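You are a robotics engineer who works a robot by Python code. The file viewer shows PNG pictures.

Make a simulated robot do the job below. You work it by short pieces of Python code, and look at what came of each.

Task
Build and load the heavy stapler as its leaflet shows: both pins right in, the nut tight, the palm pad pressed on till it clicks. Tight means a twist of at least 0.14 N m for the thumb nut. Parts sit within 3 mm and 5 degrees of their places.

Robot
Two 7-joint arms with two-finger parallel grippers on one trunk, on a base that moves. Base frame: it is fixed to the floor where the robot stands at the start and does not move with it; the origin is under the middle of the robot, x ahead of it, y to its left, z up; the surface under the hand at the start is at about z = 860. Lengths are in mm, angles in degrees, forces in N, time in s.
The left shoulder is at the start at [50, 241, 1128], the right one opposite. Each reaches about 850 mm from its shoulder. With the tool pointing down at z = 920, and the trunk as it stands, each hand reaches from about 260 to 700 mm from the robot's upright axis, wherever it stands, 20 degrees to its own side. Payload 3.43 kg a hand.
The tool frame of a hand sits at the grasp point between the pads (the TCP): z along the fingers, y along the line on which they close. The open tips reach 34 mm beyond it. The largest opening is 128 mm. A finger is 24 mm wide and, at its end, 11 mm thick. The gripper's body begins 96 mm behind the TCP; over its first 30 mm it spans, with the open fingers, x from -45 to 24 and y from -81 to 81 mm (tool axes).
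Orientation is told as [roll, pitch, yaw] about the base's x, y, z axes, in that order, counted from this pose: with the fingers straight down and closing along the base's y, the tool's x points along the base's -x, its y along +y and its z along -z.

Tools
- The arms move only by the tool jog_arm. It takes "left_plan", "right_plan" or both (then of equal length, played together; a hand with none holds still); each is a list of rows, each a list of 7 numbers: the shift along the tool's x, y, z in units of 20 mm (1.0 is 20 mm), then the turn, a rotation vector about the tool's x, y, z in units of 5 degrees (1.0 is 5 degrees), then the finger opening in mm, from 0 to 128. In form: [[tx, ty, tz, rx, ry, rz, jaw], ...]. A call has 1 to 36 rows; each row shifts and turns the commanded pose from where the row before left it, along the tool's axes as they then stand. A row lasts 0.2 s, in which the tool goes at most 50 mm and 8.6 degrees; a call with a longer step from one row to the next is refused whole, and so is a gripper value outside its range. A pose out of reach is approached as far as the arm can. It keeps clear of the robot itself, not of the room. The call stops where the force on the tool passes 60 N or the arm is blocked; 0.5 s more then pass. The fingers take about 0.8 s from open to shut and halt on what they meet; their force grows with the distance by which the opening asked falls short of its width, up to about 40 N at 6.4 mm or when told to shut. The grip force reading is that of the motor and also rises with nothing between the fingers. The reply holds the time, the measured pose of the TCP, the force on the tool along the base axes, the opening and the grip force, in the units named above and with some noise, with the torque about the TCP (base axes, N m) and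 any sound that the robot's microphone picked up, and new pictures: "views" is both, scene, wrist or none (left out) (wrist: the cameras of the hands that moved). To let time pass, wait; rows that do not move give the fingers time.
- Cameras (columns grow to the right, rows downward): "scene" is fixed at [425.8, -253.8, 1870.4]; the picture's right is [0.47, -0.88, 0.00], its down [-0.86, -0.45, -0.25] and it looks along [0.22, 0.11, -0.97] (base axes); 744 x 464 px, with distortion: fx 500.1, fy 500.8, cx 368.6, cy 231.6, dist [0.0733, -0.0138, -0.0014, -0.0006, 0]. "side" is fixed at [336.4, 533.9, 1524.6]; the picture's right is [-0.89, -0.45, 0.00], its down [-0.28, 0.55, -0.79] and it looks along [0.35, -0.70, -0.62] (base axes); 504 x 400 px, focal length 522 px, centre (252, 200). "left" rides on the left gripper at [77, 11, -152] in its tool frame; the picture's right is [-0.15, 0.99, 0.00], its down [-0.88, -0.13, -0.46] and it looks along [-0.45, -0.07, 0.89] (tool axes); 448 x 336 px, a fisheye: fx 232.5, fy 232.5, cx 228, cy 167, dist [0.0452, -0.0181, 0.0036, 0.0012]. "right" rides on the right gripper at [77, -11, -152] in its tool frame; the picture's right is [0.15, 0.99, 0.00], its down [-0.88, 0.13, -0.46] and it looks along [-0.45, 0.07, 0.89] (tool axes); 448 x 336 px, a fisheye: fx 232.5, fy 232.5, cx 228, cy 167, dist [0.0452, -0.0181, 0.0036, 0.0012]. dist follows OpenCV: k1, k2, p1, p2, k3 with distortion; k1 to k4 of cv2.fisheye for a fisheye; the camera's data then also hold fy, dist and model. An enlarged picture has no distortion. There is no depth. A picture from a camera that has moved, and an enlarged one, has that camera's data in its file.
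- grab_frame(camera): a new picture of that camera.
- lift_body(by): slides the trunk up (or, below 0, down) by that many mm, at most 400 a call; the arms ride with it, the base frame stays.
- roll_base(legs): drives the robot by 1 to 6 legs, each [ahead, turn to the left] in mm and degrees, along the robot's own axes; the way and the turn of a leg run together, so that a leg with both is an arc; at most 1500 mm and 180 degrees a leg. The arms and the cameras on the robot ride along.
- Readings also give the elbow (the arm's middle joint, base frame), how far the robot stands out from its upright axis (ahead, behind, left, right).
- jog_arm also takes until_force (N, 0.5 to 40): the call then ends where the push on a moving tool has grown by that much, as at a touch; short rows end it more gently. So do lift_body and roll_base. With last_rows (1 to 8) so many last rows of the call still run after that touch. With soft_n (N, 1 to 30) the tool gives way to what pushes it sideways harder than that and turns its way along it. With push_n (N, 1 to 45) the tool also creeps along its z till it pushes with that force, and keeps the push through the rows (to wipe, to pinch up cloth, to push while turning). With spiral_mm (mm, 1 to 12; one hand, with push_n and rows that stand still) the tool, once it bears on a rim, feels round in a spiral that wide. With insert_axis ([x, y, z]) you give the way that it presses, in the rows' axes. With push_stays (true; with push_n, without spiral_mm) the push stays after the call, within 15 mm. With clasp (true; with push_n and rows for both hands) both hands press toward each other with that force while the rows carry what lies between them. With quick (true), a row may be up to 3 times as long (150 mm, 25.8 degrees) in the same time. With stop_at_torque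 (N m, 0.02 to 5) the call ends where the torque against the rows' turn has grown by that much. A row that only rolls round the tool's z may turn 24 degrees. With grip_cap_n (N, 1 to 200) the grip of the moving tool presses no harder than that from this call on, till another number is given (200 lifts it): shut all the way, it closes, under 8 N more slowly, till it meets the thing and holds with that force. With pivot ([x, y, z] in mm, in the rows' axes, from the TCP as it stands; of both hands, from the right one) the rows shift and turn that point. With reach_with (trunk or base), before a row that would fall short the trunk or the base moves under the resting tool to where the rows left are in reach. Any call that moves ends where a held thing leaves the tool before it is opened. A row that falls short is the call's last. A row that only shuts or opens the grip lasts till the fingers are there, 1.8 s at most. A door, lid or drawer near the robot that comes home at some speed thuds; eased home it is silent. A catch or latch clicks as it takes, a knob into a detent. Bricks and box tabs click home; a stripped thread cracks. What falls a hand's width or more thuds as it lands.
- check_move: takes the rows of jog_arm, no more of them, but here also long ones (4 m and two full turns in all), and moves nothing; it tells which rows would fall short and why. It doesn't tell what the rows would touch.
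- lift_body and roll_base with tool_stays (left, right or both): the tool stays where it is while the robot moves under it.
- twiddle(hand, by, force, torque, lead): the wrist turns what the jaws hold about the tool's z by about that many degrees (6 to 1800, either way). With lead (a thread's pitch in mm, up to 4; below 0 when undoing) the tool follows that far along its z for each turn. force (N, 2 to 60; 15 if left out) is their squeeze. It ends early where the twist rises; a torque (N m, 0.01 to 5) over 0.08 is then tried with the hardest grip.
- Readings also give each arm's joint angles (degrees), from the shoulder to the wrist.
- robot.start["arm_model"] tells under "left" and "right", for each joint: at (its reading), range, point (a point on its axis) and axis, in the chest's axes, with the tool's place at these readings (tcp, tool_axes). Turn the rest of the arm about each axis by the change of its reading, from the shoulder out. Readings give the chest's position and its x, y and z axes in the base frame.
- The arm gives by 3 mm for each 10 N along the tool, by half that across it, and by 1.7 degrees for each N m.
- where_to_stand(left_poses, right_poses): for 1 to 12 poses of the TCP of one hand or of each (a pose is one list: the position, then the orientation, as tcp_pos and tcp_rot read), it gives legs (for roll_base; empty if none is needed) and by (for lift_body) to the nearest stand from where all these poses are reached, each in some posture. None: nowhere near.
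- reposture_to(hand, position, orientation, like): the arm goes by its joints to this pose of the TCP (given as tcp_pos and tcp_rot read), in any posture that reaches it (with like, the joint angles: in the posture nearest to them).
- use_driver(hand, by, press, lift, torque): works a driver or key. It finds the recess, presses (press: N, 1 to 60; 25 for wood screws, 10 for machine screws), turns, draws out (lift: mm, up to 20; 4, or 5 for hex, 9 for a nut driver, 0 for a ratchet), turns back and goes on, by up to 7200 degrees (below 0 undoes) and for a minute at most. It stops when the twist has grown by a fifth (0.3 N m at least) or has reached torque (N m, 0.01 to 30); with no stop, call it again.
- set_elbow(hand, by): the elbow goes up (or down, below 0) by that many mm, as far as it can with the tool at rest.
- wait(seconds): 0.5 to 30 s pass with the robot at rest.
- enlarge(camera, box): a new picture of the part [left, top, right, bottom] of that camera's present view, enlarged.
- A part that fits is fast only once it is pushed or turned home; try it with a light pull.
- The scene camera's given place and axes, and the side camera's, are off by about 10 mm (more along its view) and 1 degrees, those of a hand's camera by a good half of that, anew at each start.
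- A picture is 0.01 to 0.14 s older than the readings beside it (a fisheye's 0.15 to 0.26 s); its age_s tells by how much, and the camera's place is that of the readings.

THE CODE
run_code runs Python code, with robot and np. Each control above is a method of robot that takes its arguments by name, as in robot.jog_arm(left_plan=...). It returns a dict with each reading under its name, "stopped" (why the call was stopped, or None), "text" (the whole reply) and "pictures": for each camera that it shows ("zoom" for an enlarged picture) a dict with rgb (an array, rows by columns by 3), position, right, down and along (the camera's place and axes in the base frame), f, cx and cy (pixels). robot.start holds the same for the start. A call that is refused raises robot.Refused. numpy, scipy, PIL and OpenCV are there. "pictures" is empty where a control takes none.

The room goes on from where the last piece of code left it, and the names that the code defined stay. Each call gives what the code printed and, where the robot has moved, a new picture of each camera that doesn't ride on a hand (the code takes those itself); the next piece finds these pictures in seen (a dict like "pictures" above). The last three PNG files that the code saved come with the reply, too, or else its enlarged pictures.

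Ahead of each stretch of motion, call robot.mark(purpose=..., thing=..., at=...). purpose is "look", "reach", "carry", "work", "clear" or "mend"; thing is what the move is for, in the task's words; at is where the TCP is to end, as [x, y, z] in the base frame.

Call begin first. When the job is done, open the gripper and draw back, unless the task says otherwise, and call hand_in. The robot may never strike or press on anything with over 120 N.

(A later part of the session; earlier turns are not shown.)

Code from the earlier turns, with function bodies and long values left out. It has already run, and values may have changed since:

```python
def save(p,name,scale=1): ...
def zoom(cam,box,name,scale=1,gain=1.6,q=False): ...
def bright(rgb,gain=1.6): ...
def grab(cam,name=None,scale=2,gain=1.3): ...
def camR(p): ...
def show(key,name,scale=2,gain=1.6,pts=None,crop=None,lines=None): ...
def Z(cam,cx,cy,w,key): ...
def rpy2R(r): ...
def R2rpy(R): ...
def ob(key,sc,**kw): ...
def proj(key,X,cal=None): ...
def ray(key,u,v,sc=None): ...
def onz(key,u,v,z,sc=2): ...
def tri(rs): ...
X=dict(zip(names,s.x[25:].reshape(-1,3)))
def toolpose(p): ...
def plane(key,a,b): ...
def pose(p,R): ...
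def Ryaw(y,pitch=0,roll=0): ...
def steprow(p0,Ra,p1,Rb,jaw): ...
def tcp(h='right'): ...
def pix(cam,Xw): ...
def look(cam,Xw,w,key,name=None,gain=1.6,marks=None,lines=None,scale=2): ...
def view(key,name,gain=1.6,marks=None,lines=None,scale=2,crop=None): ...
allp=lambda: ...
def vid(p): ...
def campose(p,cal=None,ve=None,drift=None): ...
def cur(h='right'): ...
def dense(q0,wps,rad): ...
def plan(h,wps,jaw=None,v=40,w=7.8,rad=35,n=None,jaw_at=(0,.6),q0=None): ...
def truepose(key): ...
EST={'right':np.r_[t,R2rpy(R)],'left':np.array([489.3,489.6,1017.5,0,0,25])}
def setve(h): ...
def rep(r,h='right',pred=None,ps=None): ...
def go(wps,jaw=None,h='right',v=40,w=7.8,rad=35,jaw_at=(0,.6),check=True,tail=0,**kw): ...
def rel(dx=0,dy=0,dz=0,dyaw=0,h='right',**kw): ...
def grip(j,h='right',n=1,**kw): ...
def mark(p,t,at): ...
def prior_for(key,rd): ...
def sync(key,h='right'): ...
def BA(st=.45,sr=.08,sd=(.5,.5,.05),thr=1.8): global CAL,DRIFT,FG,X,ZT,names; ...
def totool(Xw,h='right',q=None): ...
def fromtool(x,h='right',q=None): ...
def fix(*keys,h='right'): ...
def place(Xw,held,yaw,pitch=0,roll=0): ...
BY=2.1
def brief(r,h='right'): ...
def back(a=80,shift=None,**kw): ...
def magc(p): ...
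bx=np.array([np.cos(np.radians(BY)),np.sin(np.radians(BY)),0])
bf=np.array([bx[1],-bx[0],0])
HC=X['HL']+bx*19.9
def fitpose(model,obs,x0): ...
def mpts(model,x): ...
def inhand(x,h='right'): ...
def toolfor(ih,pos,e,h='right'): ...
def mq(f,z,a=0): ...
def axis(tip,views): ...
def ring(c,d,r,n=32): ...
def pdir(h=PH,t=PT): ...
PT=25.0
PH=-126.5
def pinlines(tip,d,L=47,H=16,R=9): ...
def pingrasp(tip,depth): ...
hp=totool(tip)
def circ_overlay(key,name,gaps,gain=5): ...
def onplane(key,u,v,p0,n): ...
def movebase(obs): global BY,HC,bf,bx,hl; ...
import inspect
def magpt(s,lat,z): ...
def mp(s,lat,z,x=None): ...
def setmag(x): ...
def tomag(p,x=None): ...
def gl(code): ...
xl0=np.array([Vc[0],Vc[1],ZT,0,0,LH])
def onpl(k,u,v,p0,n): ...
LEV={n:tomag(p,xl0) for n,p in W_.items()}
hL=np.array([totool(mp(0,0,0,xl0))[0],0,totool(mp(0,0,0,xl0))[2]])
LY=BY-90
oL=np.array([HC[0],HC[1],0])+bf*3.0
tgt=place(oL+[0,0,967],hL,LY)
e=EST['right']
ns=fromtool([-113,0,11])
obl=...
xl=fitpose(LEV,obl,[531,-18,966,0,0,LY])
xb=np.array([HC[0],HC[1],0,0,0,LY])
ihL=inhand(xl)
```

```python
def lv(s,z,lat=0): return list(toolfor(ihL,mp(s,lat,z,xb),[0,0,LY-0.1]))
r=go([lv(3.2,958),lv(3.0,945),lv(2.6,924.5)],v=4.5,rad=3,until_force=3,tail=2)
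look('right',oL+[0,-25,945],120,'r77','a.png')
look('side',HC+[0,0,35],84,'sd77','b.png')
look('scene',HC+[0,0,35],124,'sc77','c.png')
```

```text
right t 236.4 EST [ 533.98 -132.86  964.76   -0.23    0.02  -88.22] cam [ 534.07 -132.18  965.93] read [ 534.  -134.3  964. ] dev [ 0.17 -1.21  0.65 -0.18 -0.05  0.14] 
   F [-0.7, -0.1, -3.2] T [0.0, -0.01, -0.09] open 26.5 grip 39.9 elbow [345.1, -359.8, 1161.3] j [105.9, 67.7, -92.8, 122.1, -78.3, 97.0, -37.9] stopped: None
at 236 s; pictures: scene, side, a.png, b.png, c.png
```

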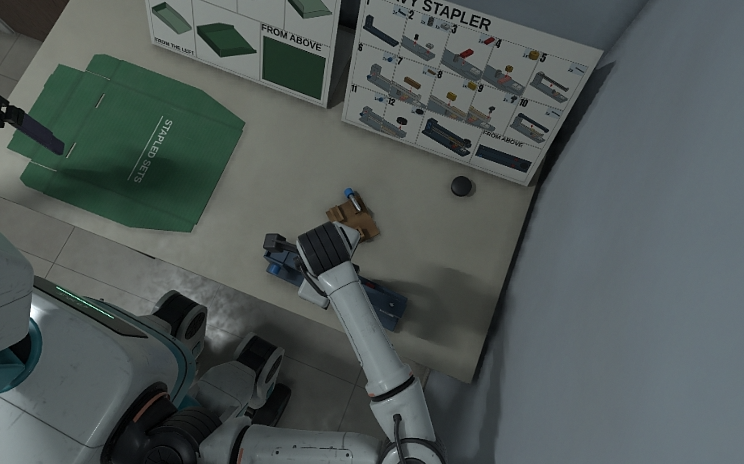

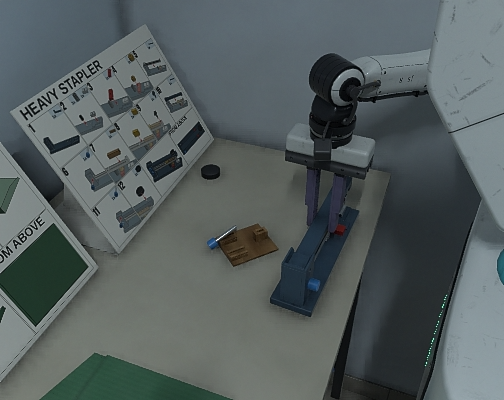

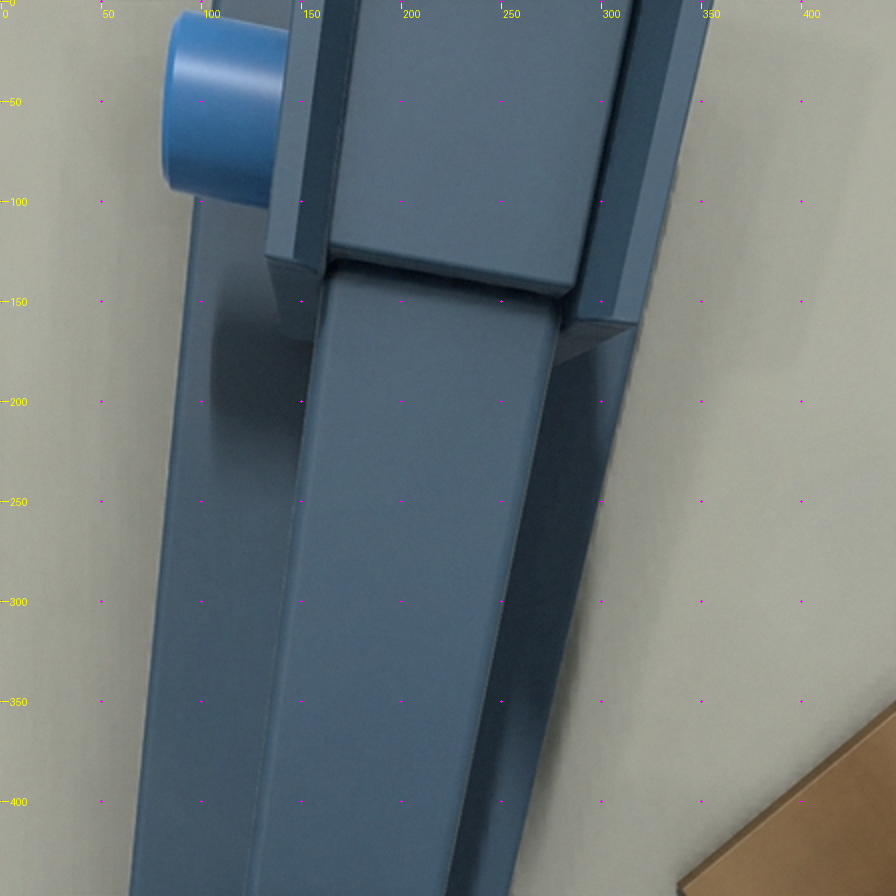

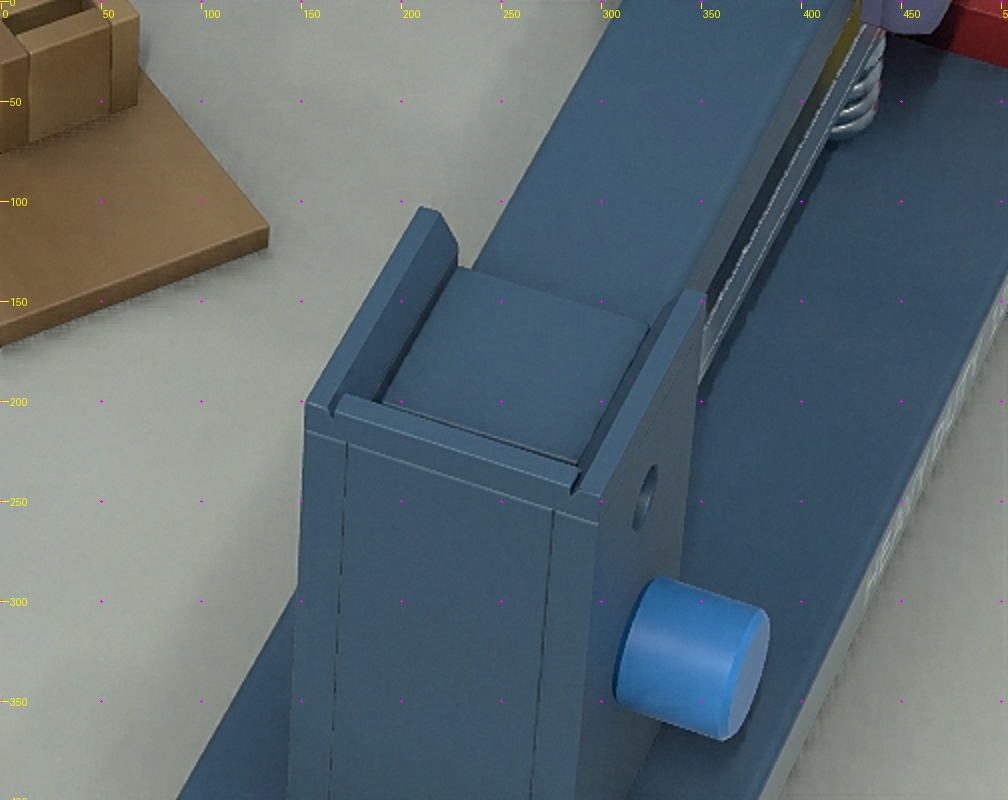

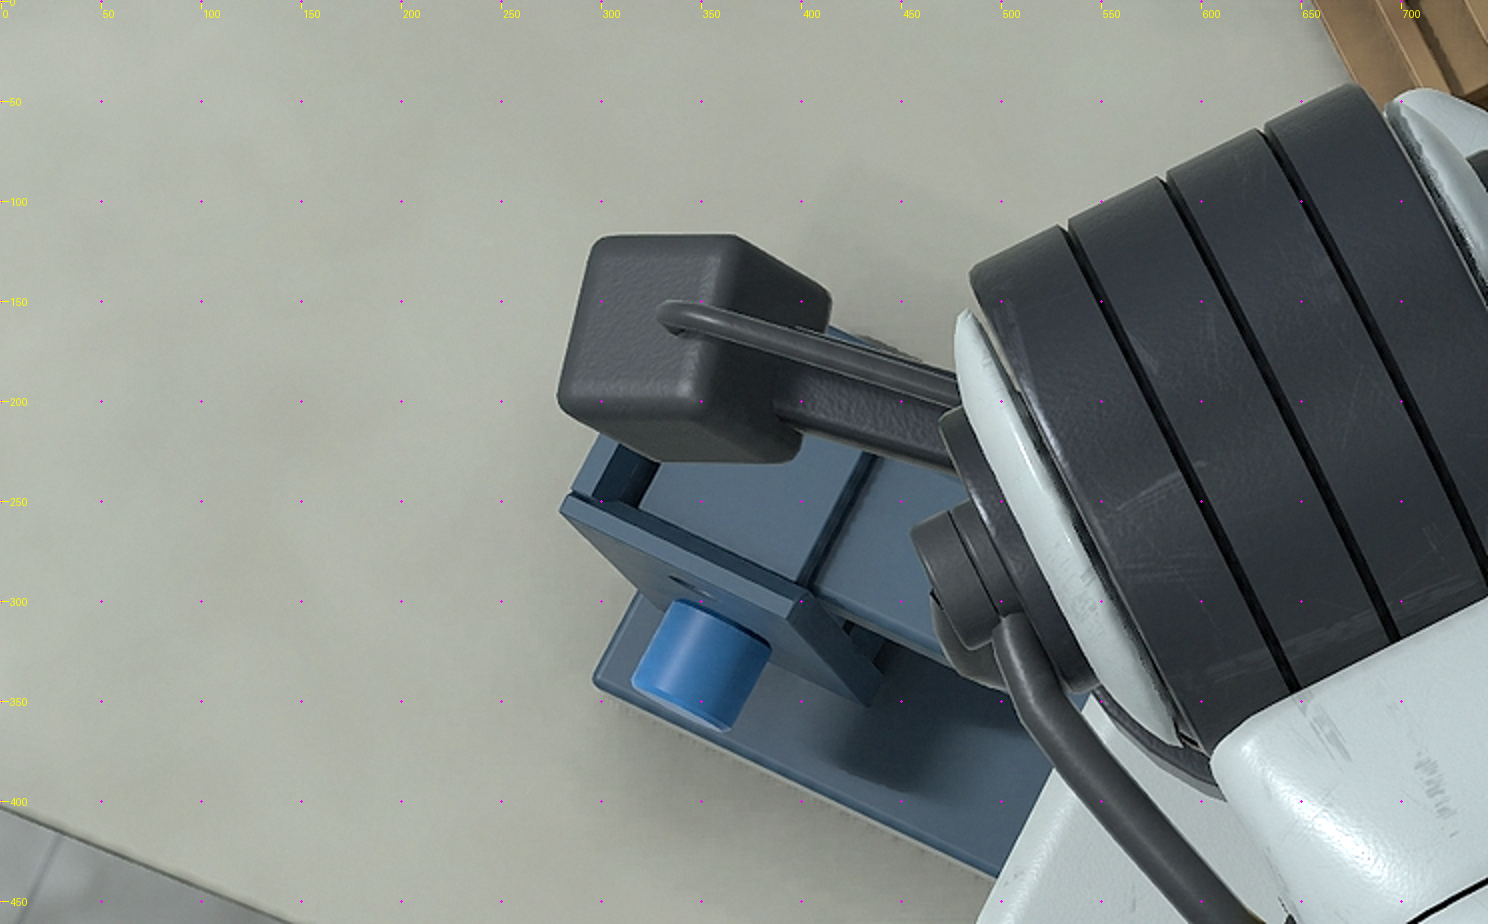

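```python
for n,a,b in [('V1',(577,462),(638,508)),('V4',(650,324),(797,580))]:
    print(n,tomag(tri([ray('sd77',*a,2),ray('sc77',*b,2)]),xb))
for n,a,b in [('V3',(459,265),(574,286)),('V4',(650,324),(329,242)),('tf+',(419,206),(638,322)),('tf-',(706,294),(265,255))]:
    print(n,tomag(tri([ray('sd77',*a,2),ray('r77',*b,2)]),xb))
ns=fromtool([-113,0,11])
look('scene',ns,124,'sc77n','a.png')
look('side',ns-[0,0,15],84,'sd77n','b.png')
```

```text
V1 [-10.08 -13.51 950.55]
V4 [ 17.51 -13.26 950.29]
V3 [ 16.31  12.63 951.5 ]
V4 [ 16.32 -13.84 951.54]
tf+ [ 19.09  19.39 956.95]
tf- [ 19.1  -20.1  957.01]
at 236 s; pictures: a.png, b.png
```

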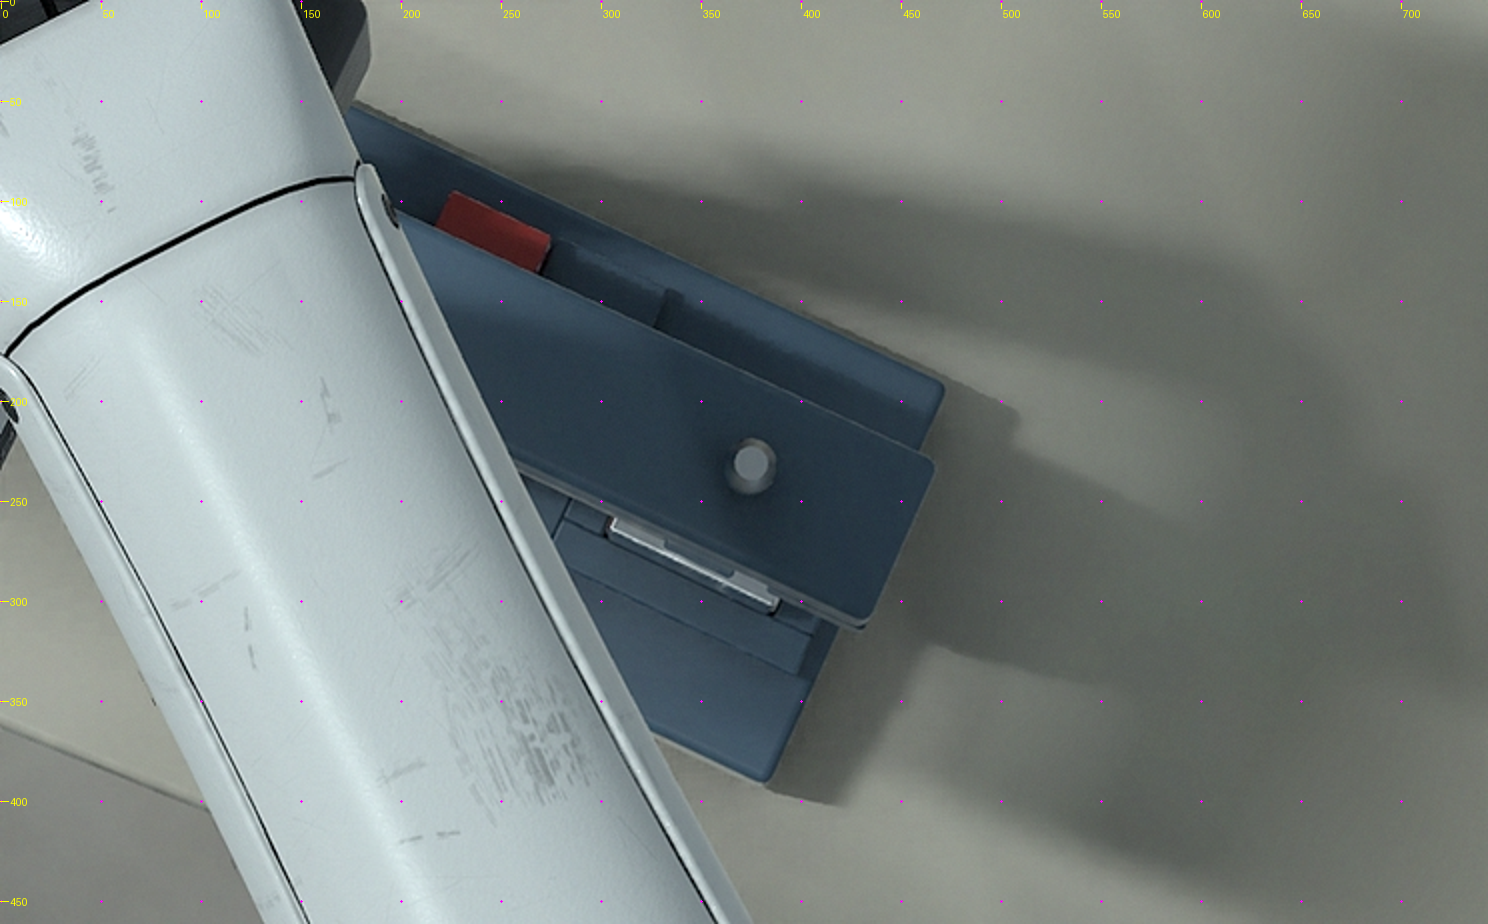

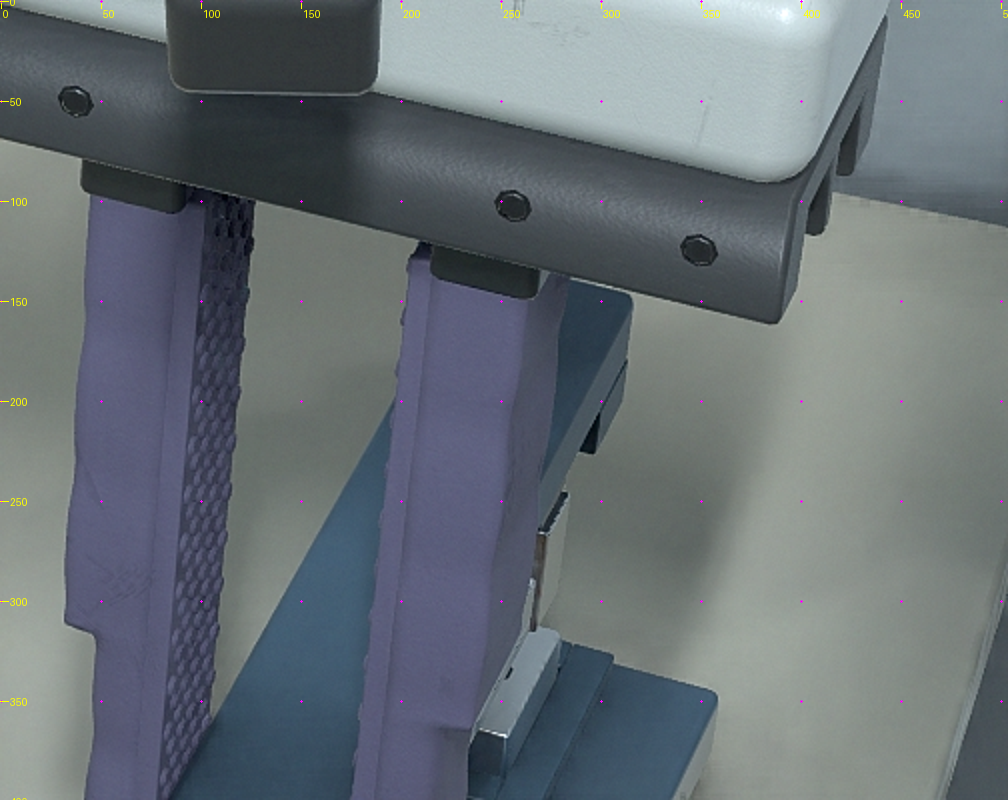

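```python
st=tomag(onz('sc77n',751,463,954.9),xb); print('stud',st, 'foot',tomag(onpl('sd77n',596,453,mp(0,-13.3+st[1],0,xb),bx),xb))
e=EST['right'].copy()
d1=-bf*3.2
r=go([[e[0]+d1[0],e[1]+d1[1],e[2]-2.0,-0.1,0,e[5]-0.1],[e[0]+d1[0],e[1]+d1[1],e[2]-3.7,-0.1,0,e[5]-0.1]],v=1.2,rad=0.5,until_force=4,tail=2)
print(EST['right']-e)
look('right',oL+[0,-25,945],120,'r78','a.png')
look('side',HC+[0,0,35],84,'sd78','b.png')
look('scene',HC+[0,0,35],124,'sc78','c.png')
```

```text
stud [231.42   0.16 954.9 ] foot [241.43 -13.14 925.14]
right t 238.4 EST [ 534.04 -130.75  963.03   -0.35   -0.09  -88.09] cam [ 533.89 -130.2   962.56] read [ 534.2 -131.3  963.5] dev None 
   F [0.8, -1.8, -1.9] T [0.03, -0.03, -0.06] open 26.5 grip 39.6 elbow [347.7, -360.3, 1161.2] j [105.5, 67.3, -92.9, 122.2, -78.6, 96.8, -37.4] stopped: stopped in row 7 (right hand): the force on the tool changed by as much as was asked; the commanded pose now lies on the row's line, as far along as the tool got
   > stopped in row 7 (right hand): the force on the tool changed by as much as was asked; the commanded pose now lies on the row's line, as far along as the tool got
[ 0.06  2.11 -1.73 -0.12 -0.11  0.13]
at 238 s; pictures: scene, side, a.png, b.png, c.png
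```

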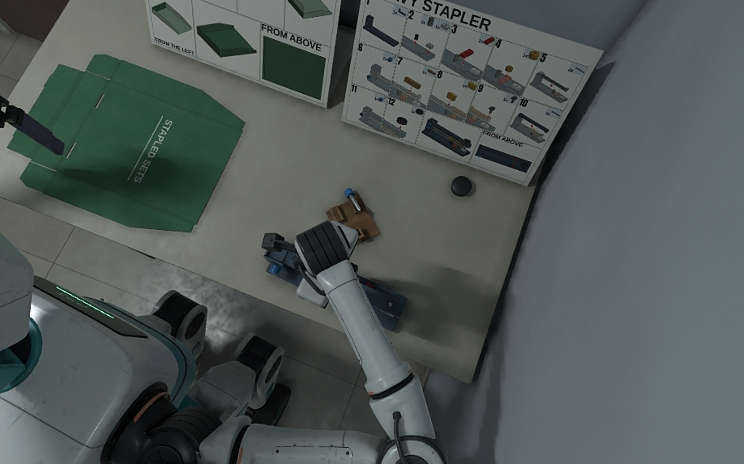

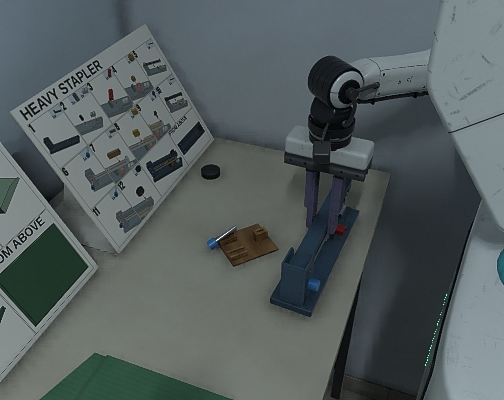

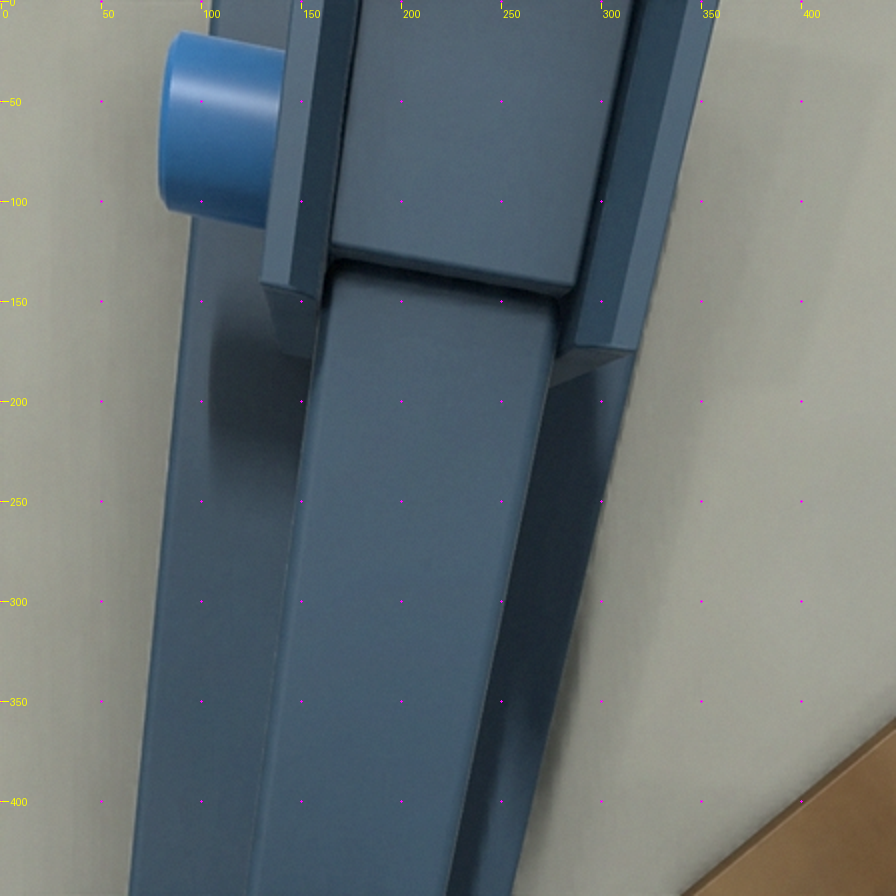

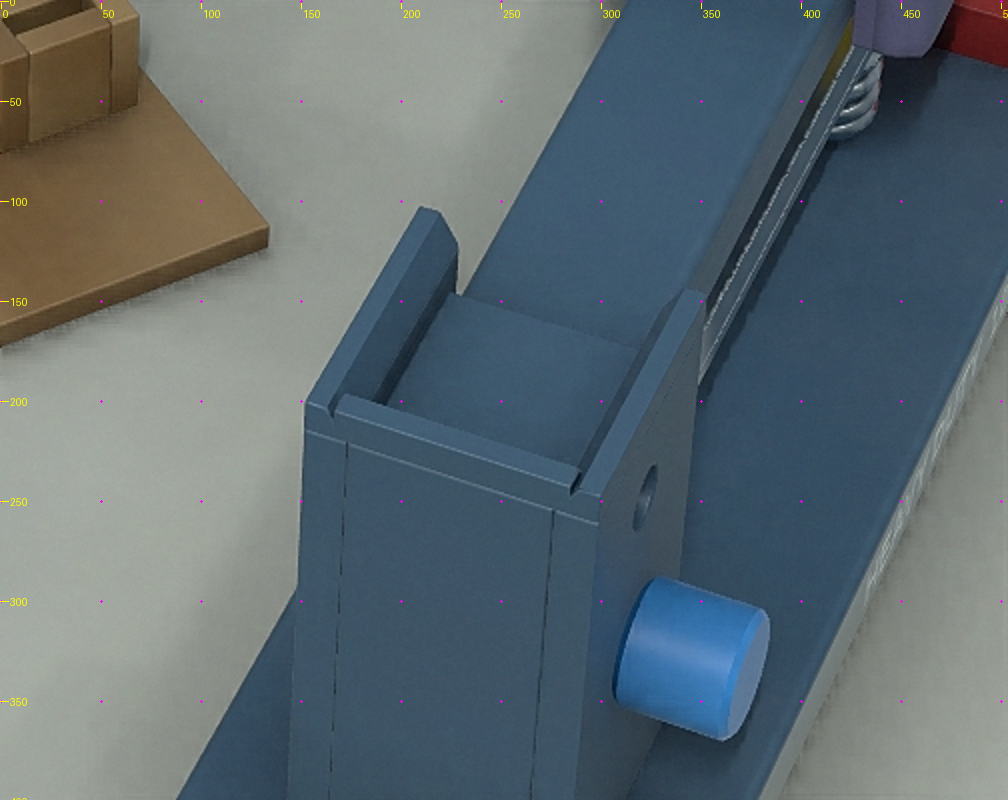

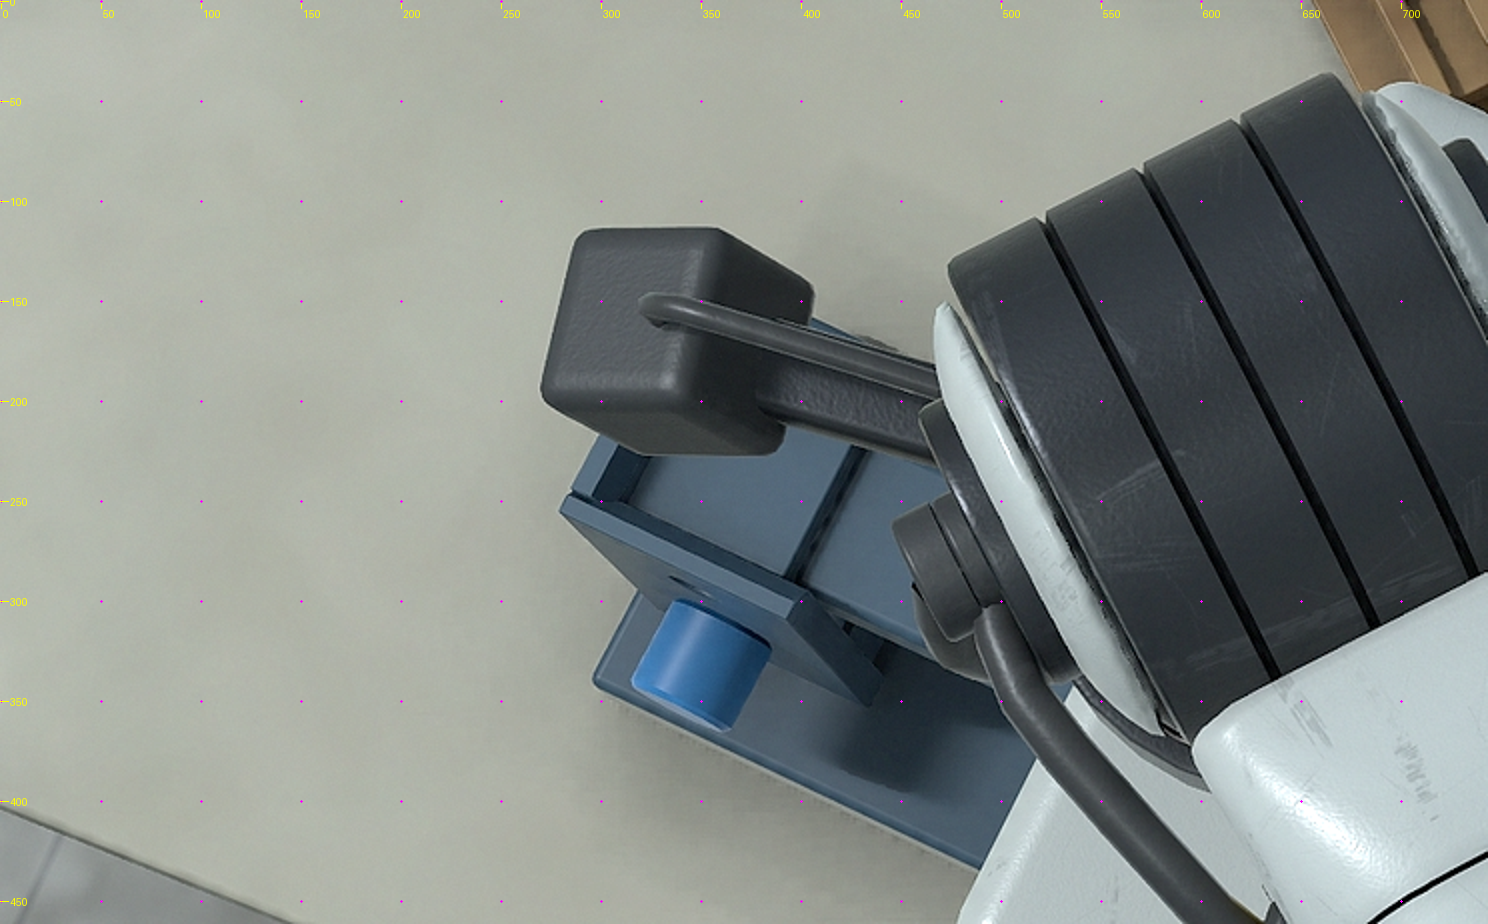

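```python
for n,a,b in [('V3',(453,292),(574,286)),('tf+',(419,206),(636,349)),('tf-',(706,294),(260,281))]:
    print(n,tomag(tri([ray('sd78',*a,2),ray('r78',*b,2)]),xb))
print(tomag(onz('sc78',629,503,948),xb),tomag(onz('sc78',783,574,948),xb))
look('scene',ns,124,'sc78n','a.png')
look('side',ns-[0,0,15],84,'sd78n','b.png')
look('side',X['p2t'],84,'sd78p','c.png',lines=pinlines(X['p2t'],pdir(PH,PT))) if False else look('side',X['p2t']-pdir(PH,PT)*30,84,'sd78p','c.png',marks=[X['p2t'],X['p2t']-pdir(PH,PT)*63])
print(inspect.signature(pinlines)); print(pingrasp(X['p2t'],-22),pingrasp(X['p2t'],4),hp)
```

```text
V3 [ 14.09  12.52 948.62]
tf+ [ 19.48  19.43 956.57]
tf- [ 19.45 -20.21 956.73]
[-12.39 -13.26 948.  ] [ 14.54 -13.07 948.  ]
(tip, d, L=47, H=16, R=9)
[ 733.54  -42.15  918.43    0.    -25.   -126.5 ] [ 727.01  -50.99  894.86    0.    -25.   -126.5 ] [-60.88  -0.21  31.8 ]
at 238 s; pictures: a.png, b.png, c.png
```

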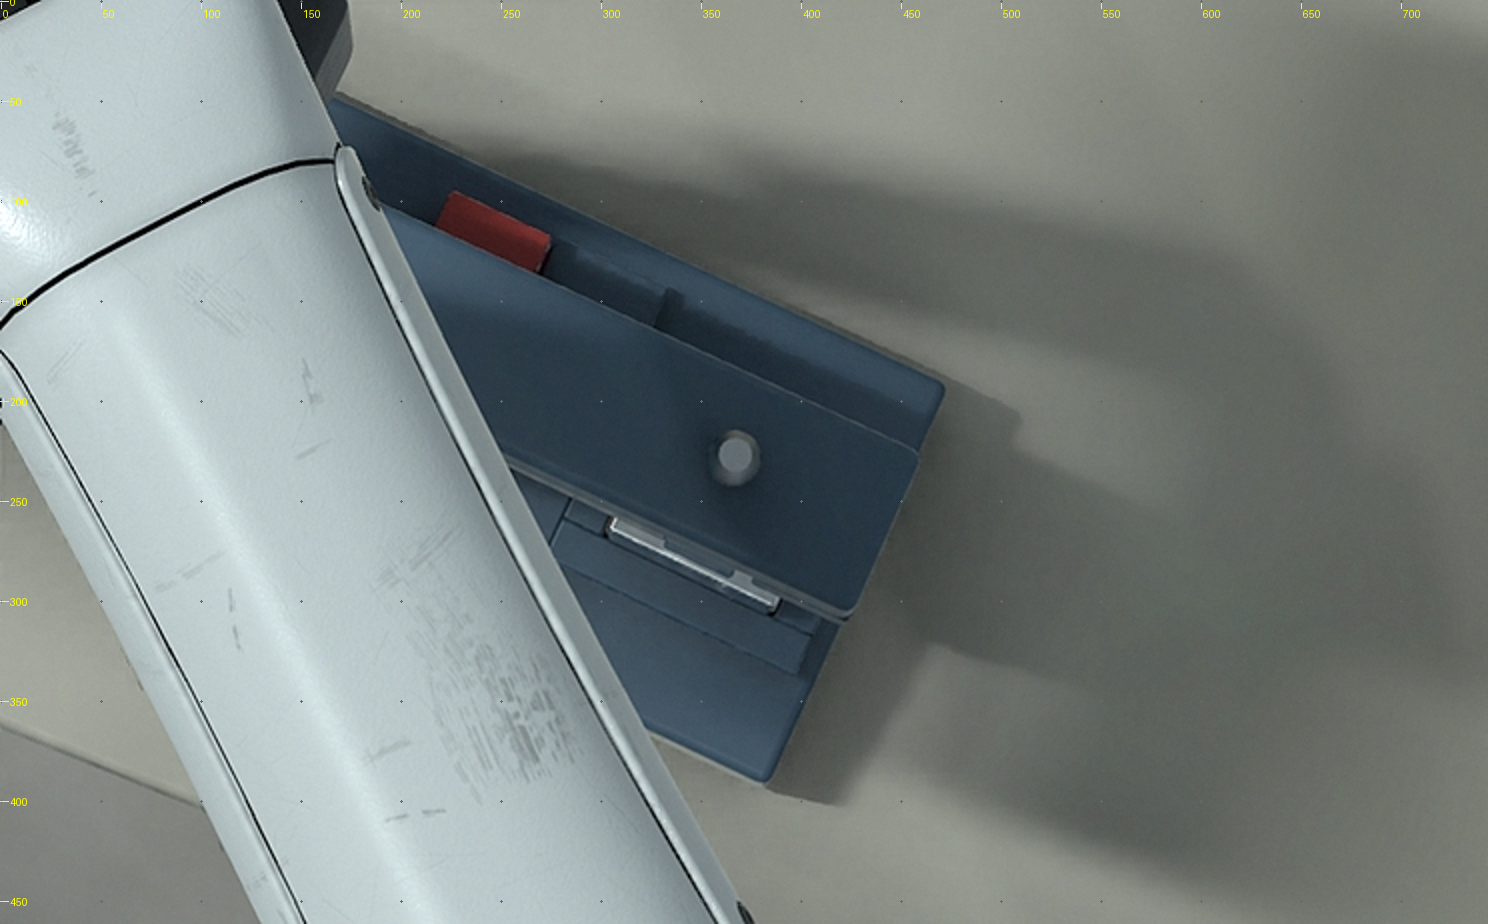

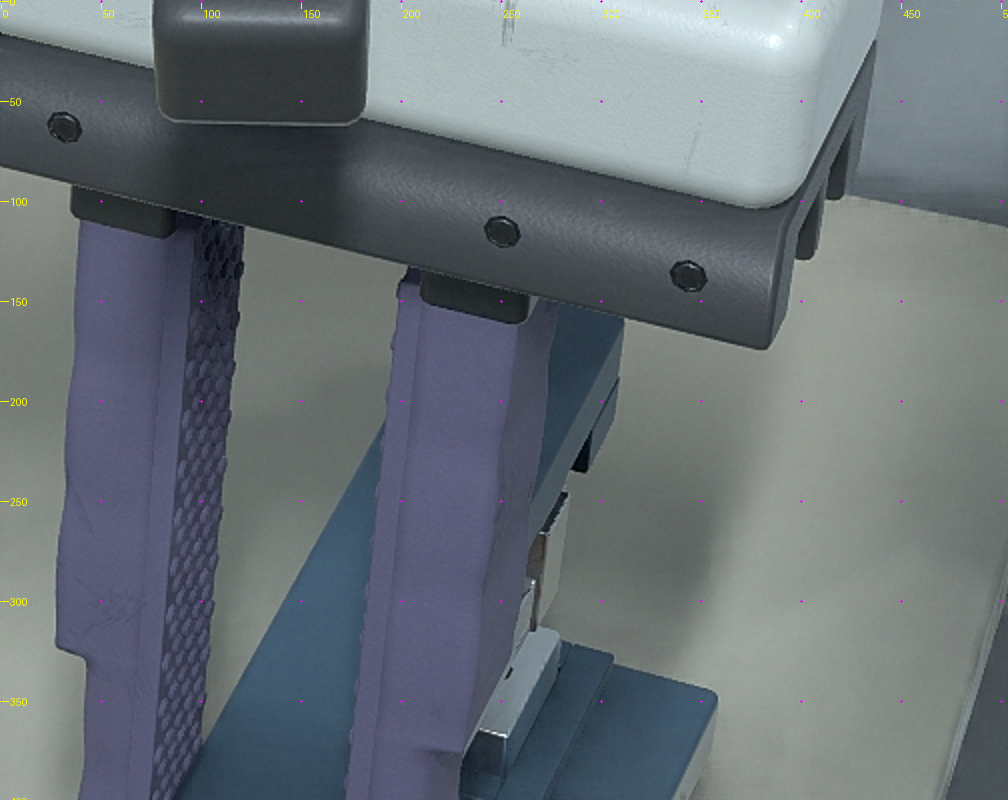

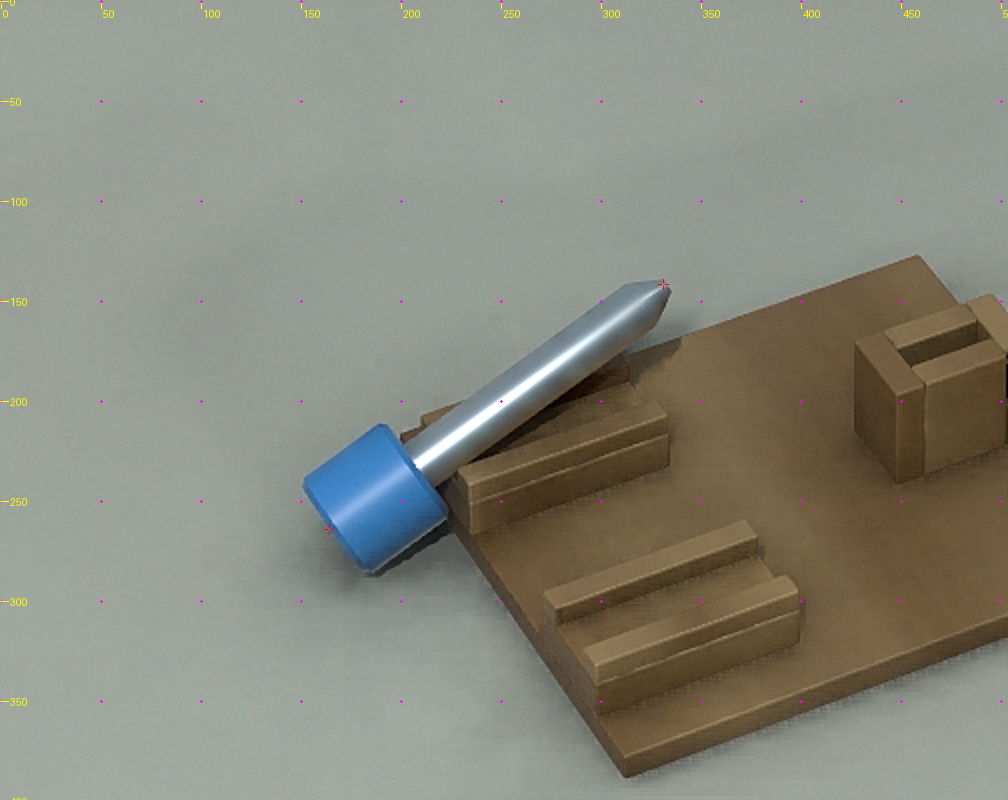

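```python
e=EST['right'].copy()
mark('clear','lever',[e[0],e[1],1000])
r=go([[e[0],e[1]-0.2,e[2]-1.3,e[3],e[4],e[5]]],jaw=42,jaw_at=(0,),tail=2)
e=EST['right'].copy()
h1=pingrasp(X['p2t'],-22); h0=pingrasp(X['p2t'],-70)
mark('reach','upper pin',pingrasp(X['p2t'],4)[:3])
r=go([[e[0],e[1],1008,0,0,e[5]],[e[0]+75,e[1]+35,1005,0,-8,-102],list(h0),list(h1)],jaw=34,rad=22,jaw_at=(0.35,0.6),tail=3)
look('right',X['p2t']-pdir(PH,PT)*30,130,'r79','a.png')
look('side',HC+[0,-20,35],84,'sd79','b.png')
look('scene',HC+[0,-115,35],200,'sc79','c.png')
```

```text
right t 239.1 EST [ 534.09 -129.96  961.65   -0.35   -0.1   -88.16] cam [ 533.75 -128.62  961.56] read [ 534.5 -129.7  961.6] dev [ 0.08  1.79 -0.15 -0.   -0.01 -0.11] 
   F [0.6, -0.1, 0.4] T [-0.02, -0.03, 0.0] open 41.5 grip 0.0 elbow [347.7, -360.3, 1161.2] j [105.4, 67.2, -92.9, 122.4, -78.7, 96.6, -37.2] stopped: None
right t 241.9 EST [ 731.95  -44.38  920.06    0.18  -24.87 -126.9 ] cam [732.54 -43.97 920.2 ] read [731.  -45.3 920.3] dev [-1.77 -2.48  1.82  0.19  0.15 -0.43] 
   F [0.3, -0.2, -0.7] T [0.0, -0.02, -0.01] open 34.5 grip 0.0 elbow [527.0, -106.0, 1163.1] j [98.4, 6.8, -111.2, 41.9, -78.8, 106.0, -22.6] stopped: None
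at 242 s; pictures: scene, side, a.png, b.png, c.png
```

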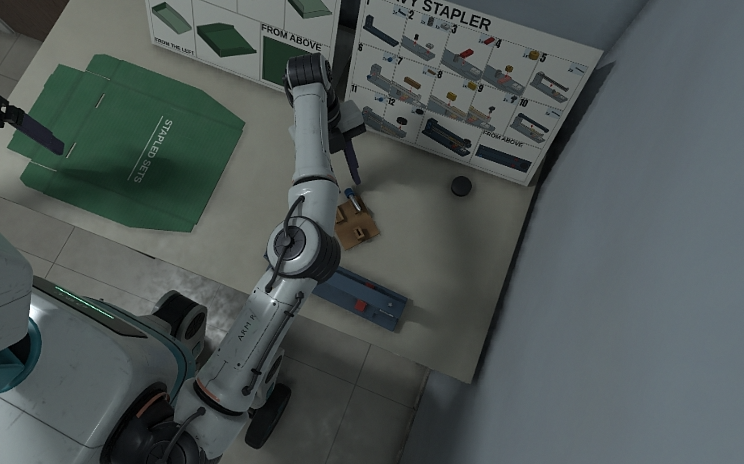

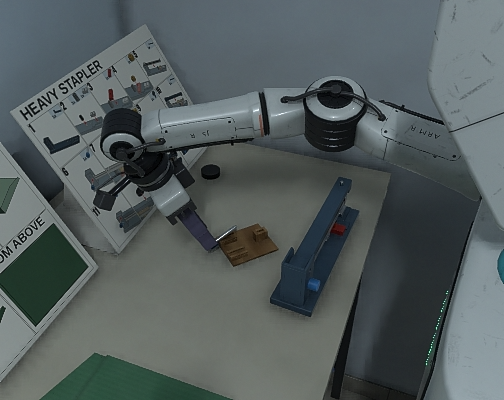

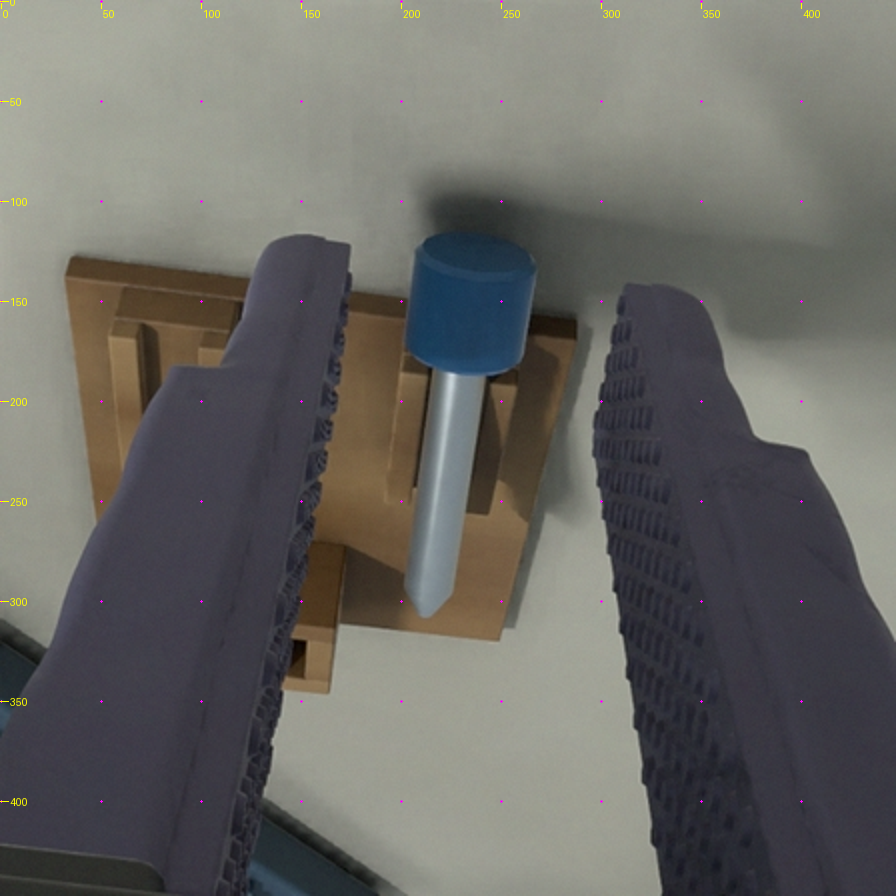

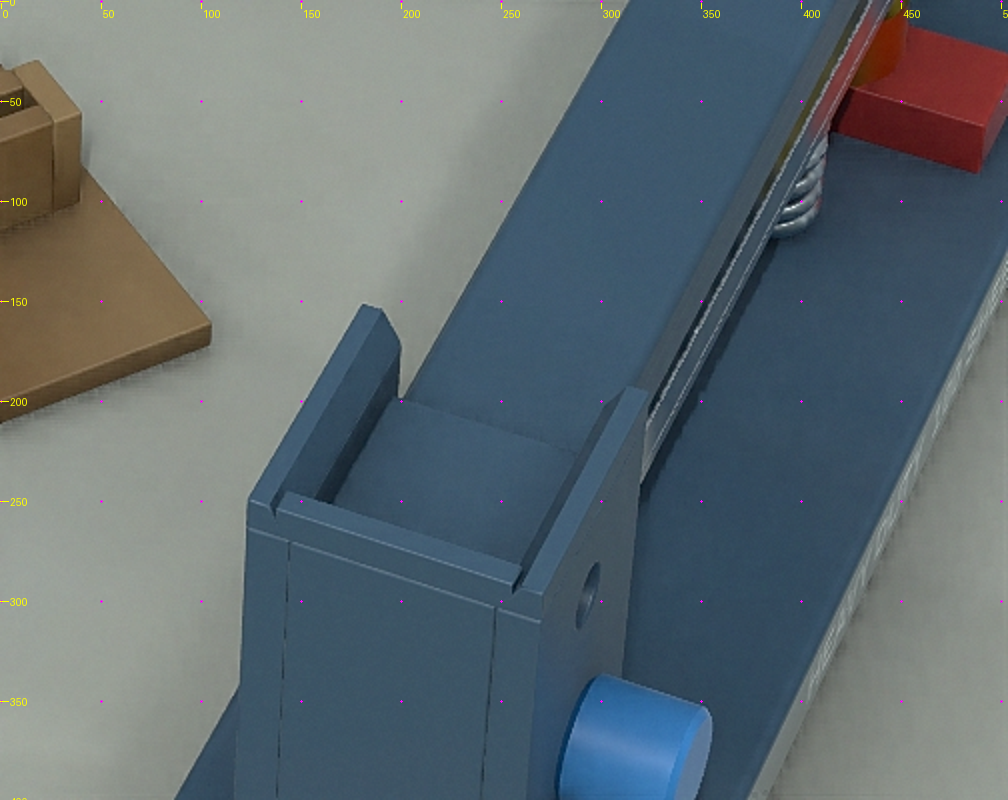

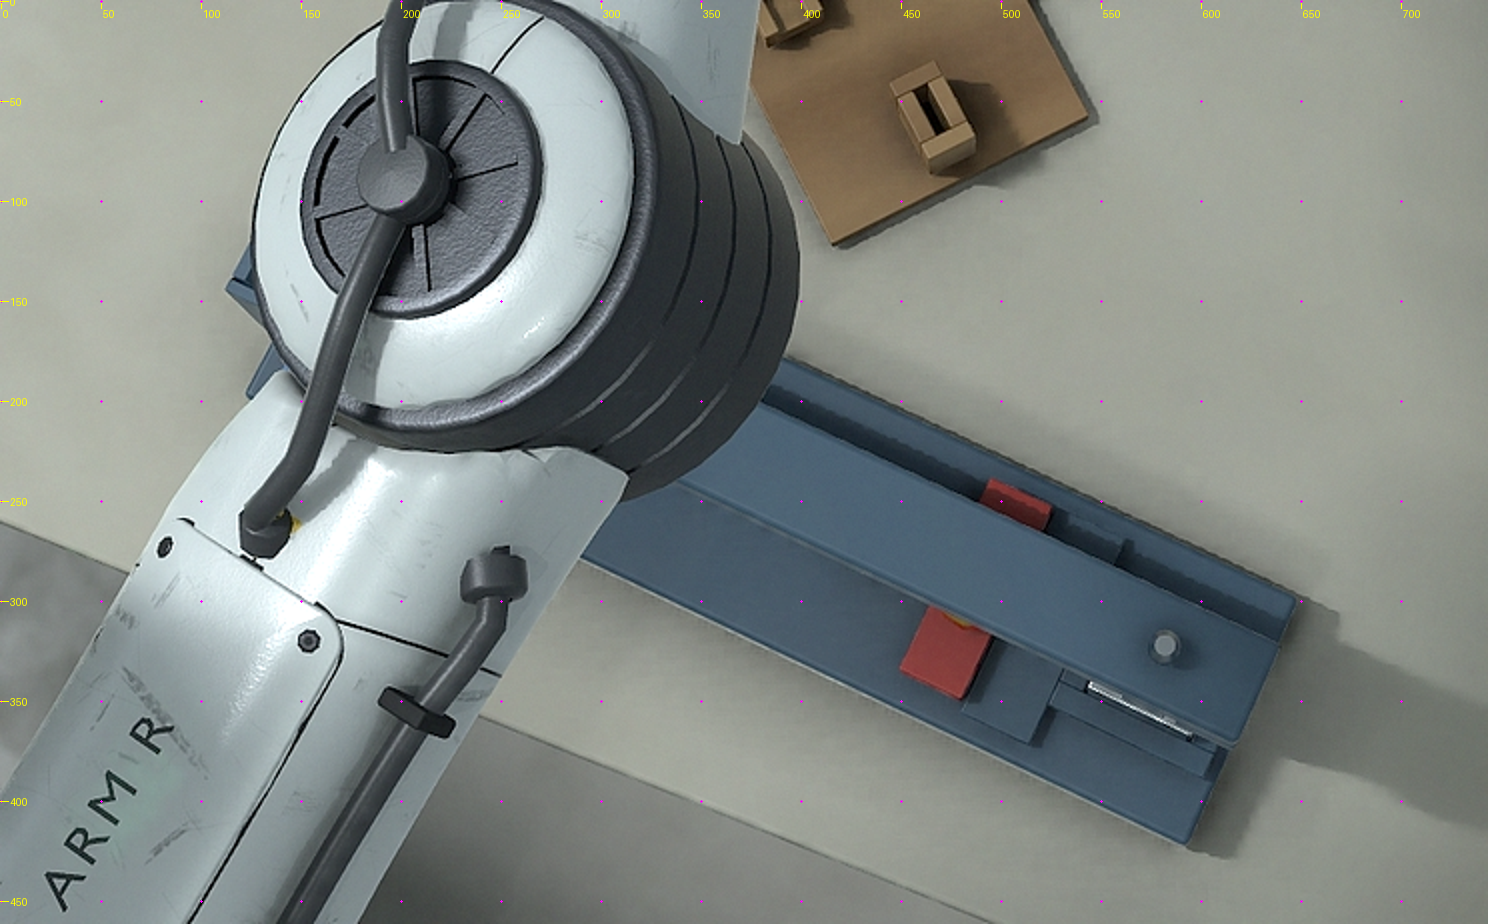

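```python
print([proj('r79',X[n])*2 for n in ['p2t','T1','T3']])
ob('r79',2,p2t=(426,614),T1=(66,277),T3=(501,641))
fix('r79')
look('right',X['p2t']-pdir(PH,PT)*35,100,'r79b','a.png',lines=pinlines(X['p2t'],pdir(PH,PT)))
g4=pingrasp(X['p2t'],4)
print([fromtool([sx,0,34],q=g4) for sx in (-12,12)])
print(totool(X['p2t'],q=g4))
```

```text
[array([424.47, 611.84]), array([ 64.74, 271.83]), array([495.43, 639.48])]
fix [-0.03  0.28 -0.17 -0.01 -0.01 -0.07] res 1.525997797149813
EST [ 731.93  -44.1   919.89    0.19  -24.87 -126.98]
[array([711.99, -71.28, 869.12]), array([724.93, -53.8 , 858.98])]
[-60.3   0.   30. ]
at 242 s; pictures: a.png
```

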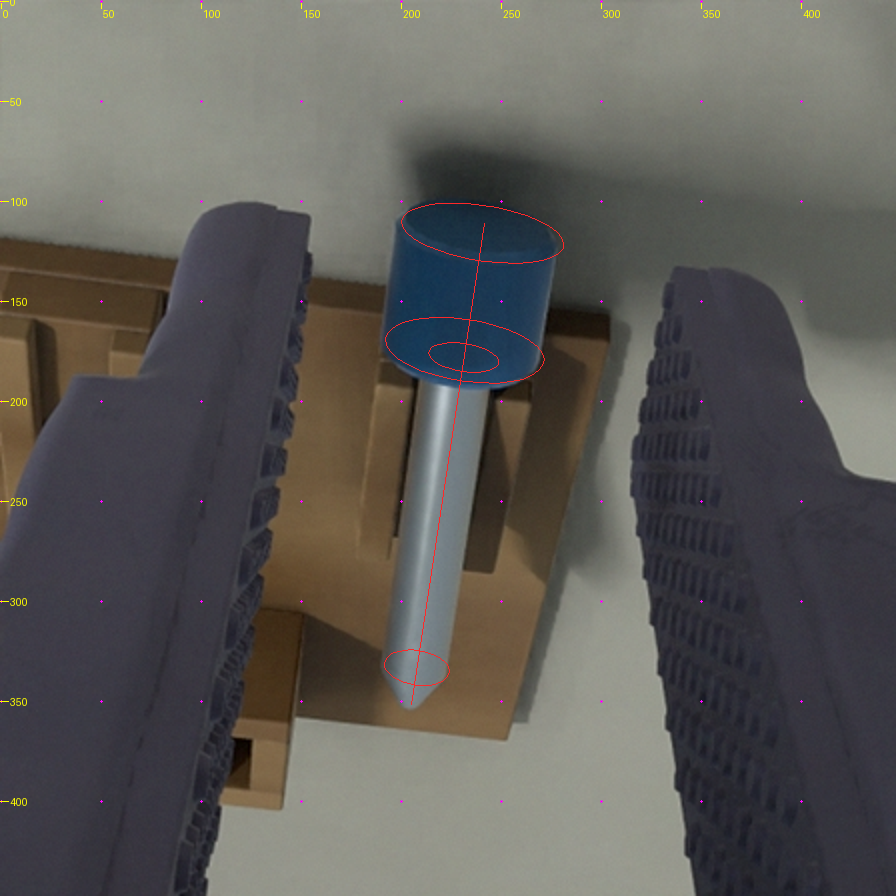

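```python
PH=-125.3
tip2=X['p2t']+pdir(PH,PT)*0.5
look('right',tip2-pdir(PH,PT)*35,100,'r79c','a.png',lines=pinlines(tip2,pdir(PH,PT)))
r=go([list(pingrasp(tip2,-12)),list(pingrasp(tip2,3))],v=4,until_force=3,tail=1)
look('right',tip2-pdir(PH,PT)*35,100,'r80','b.png',lines=pinlines(tip2,pdir(PH,PT)))
print(totool(tip2))
```

```text
right t 244.1 EST [ 726.56  -49.49  895.96    0.12  -24.88 -125.37] cam [727.73 -49.1  895.48] read [726.8 -48.5 896.4] dev [ 1.42  1.38 -0.04  0.2   0.2  -0.12] 
   F [-0.4, -1.3, 2.4] T [0.0, 0.07, 0.01] open 34.5 grip 0.0 elbow [524.8, -113.4, 1154.4] j [96.7, 8.6, -111.8, 45.7, -79.8, 103.3, -21.8] stopped: None
[-61.26  -0.16  31.26]
at 244 s; pictures: scene, side, a.png, b.png
```

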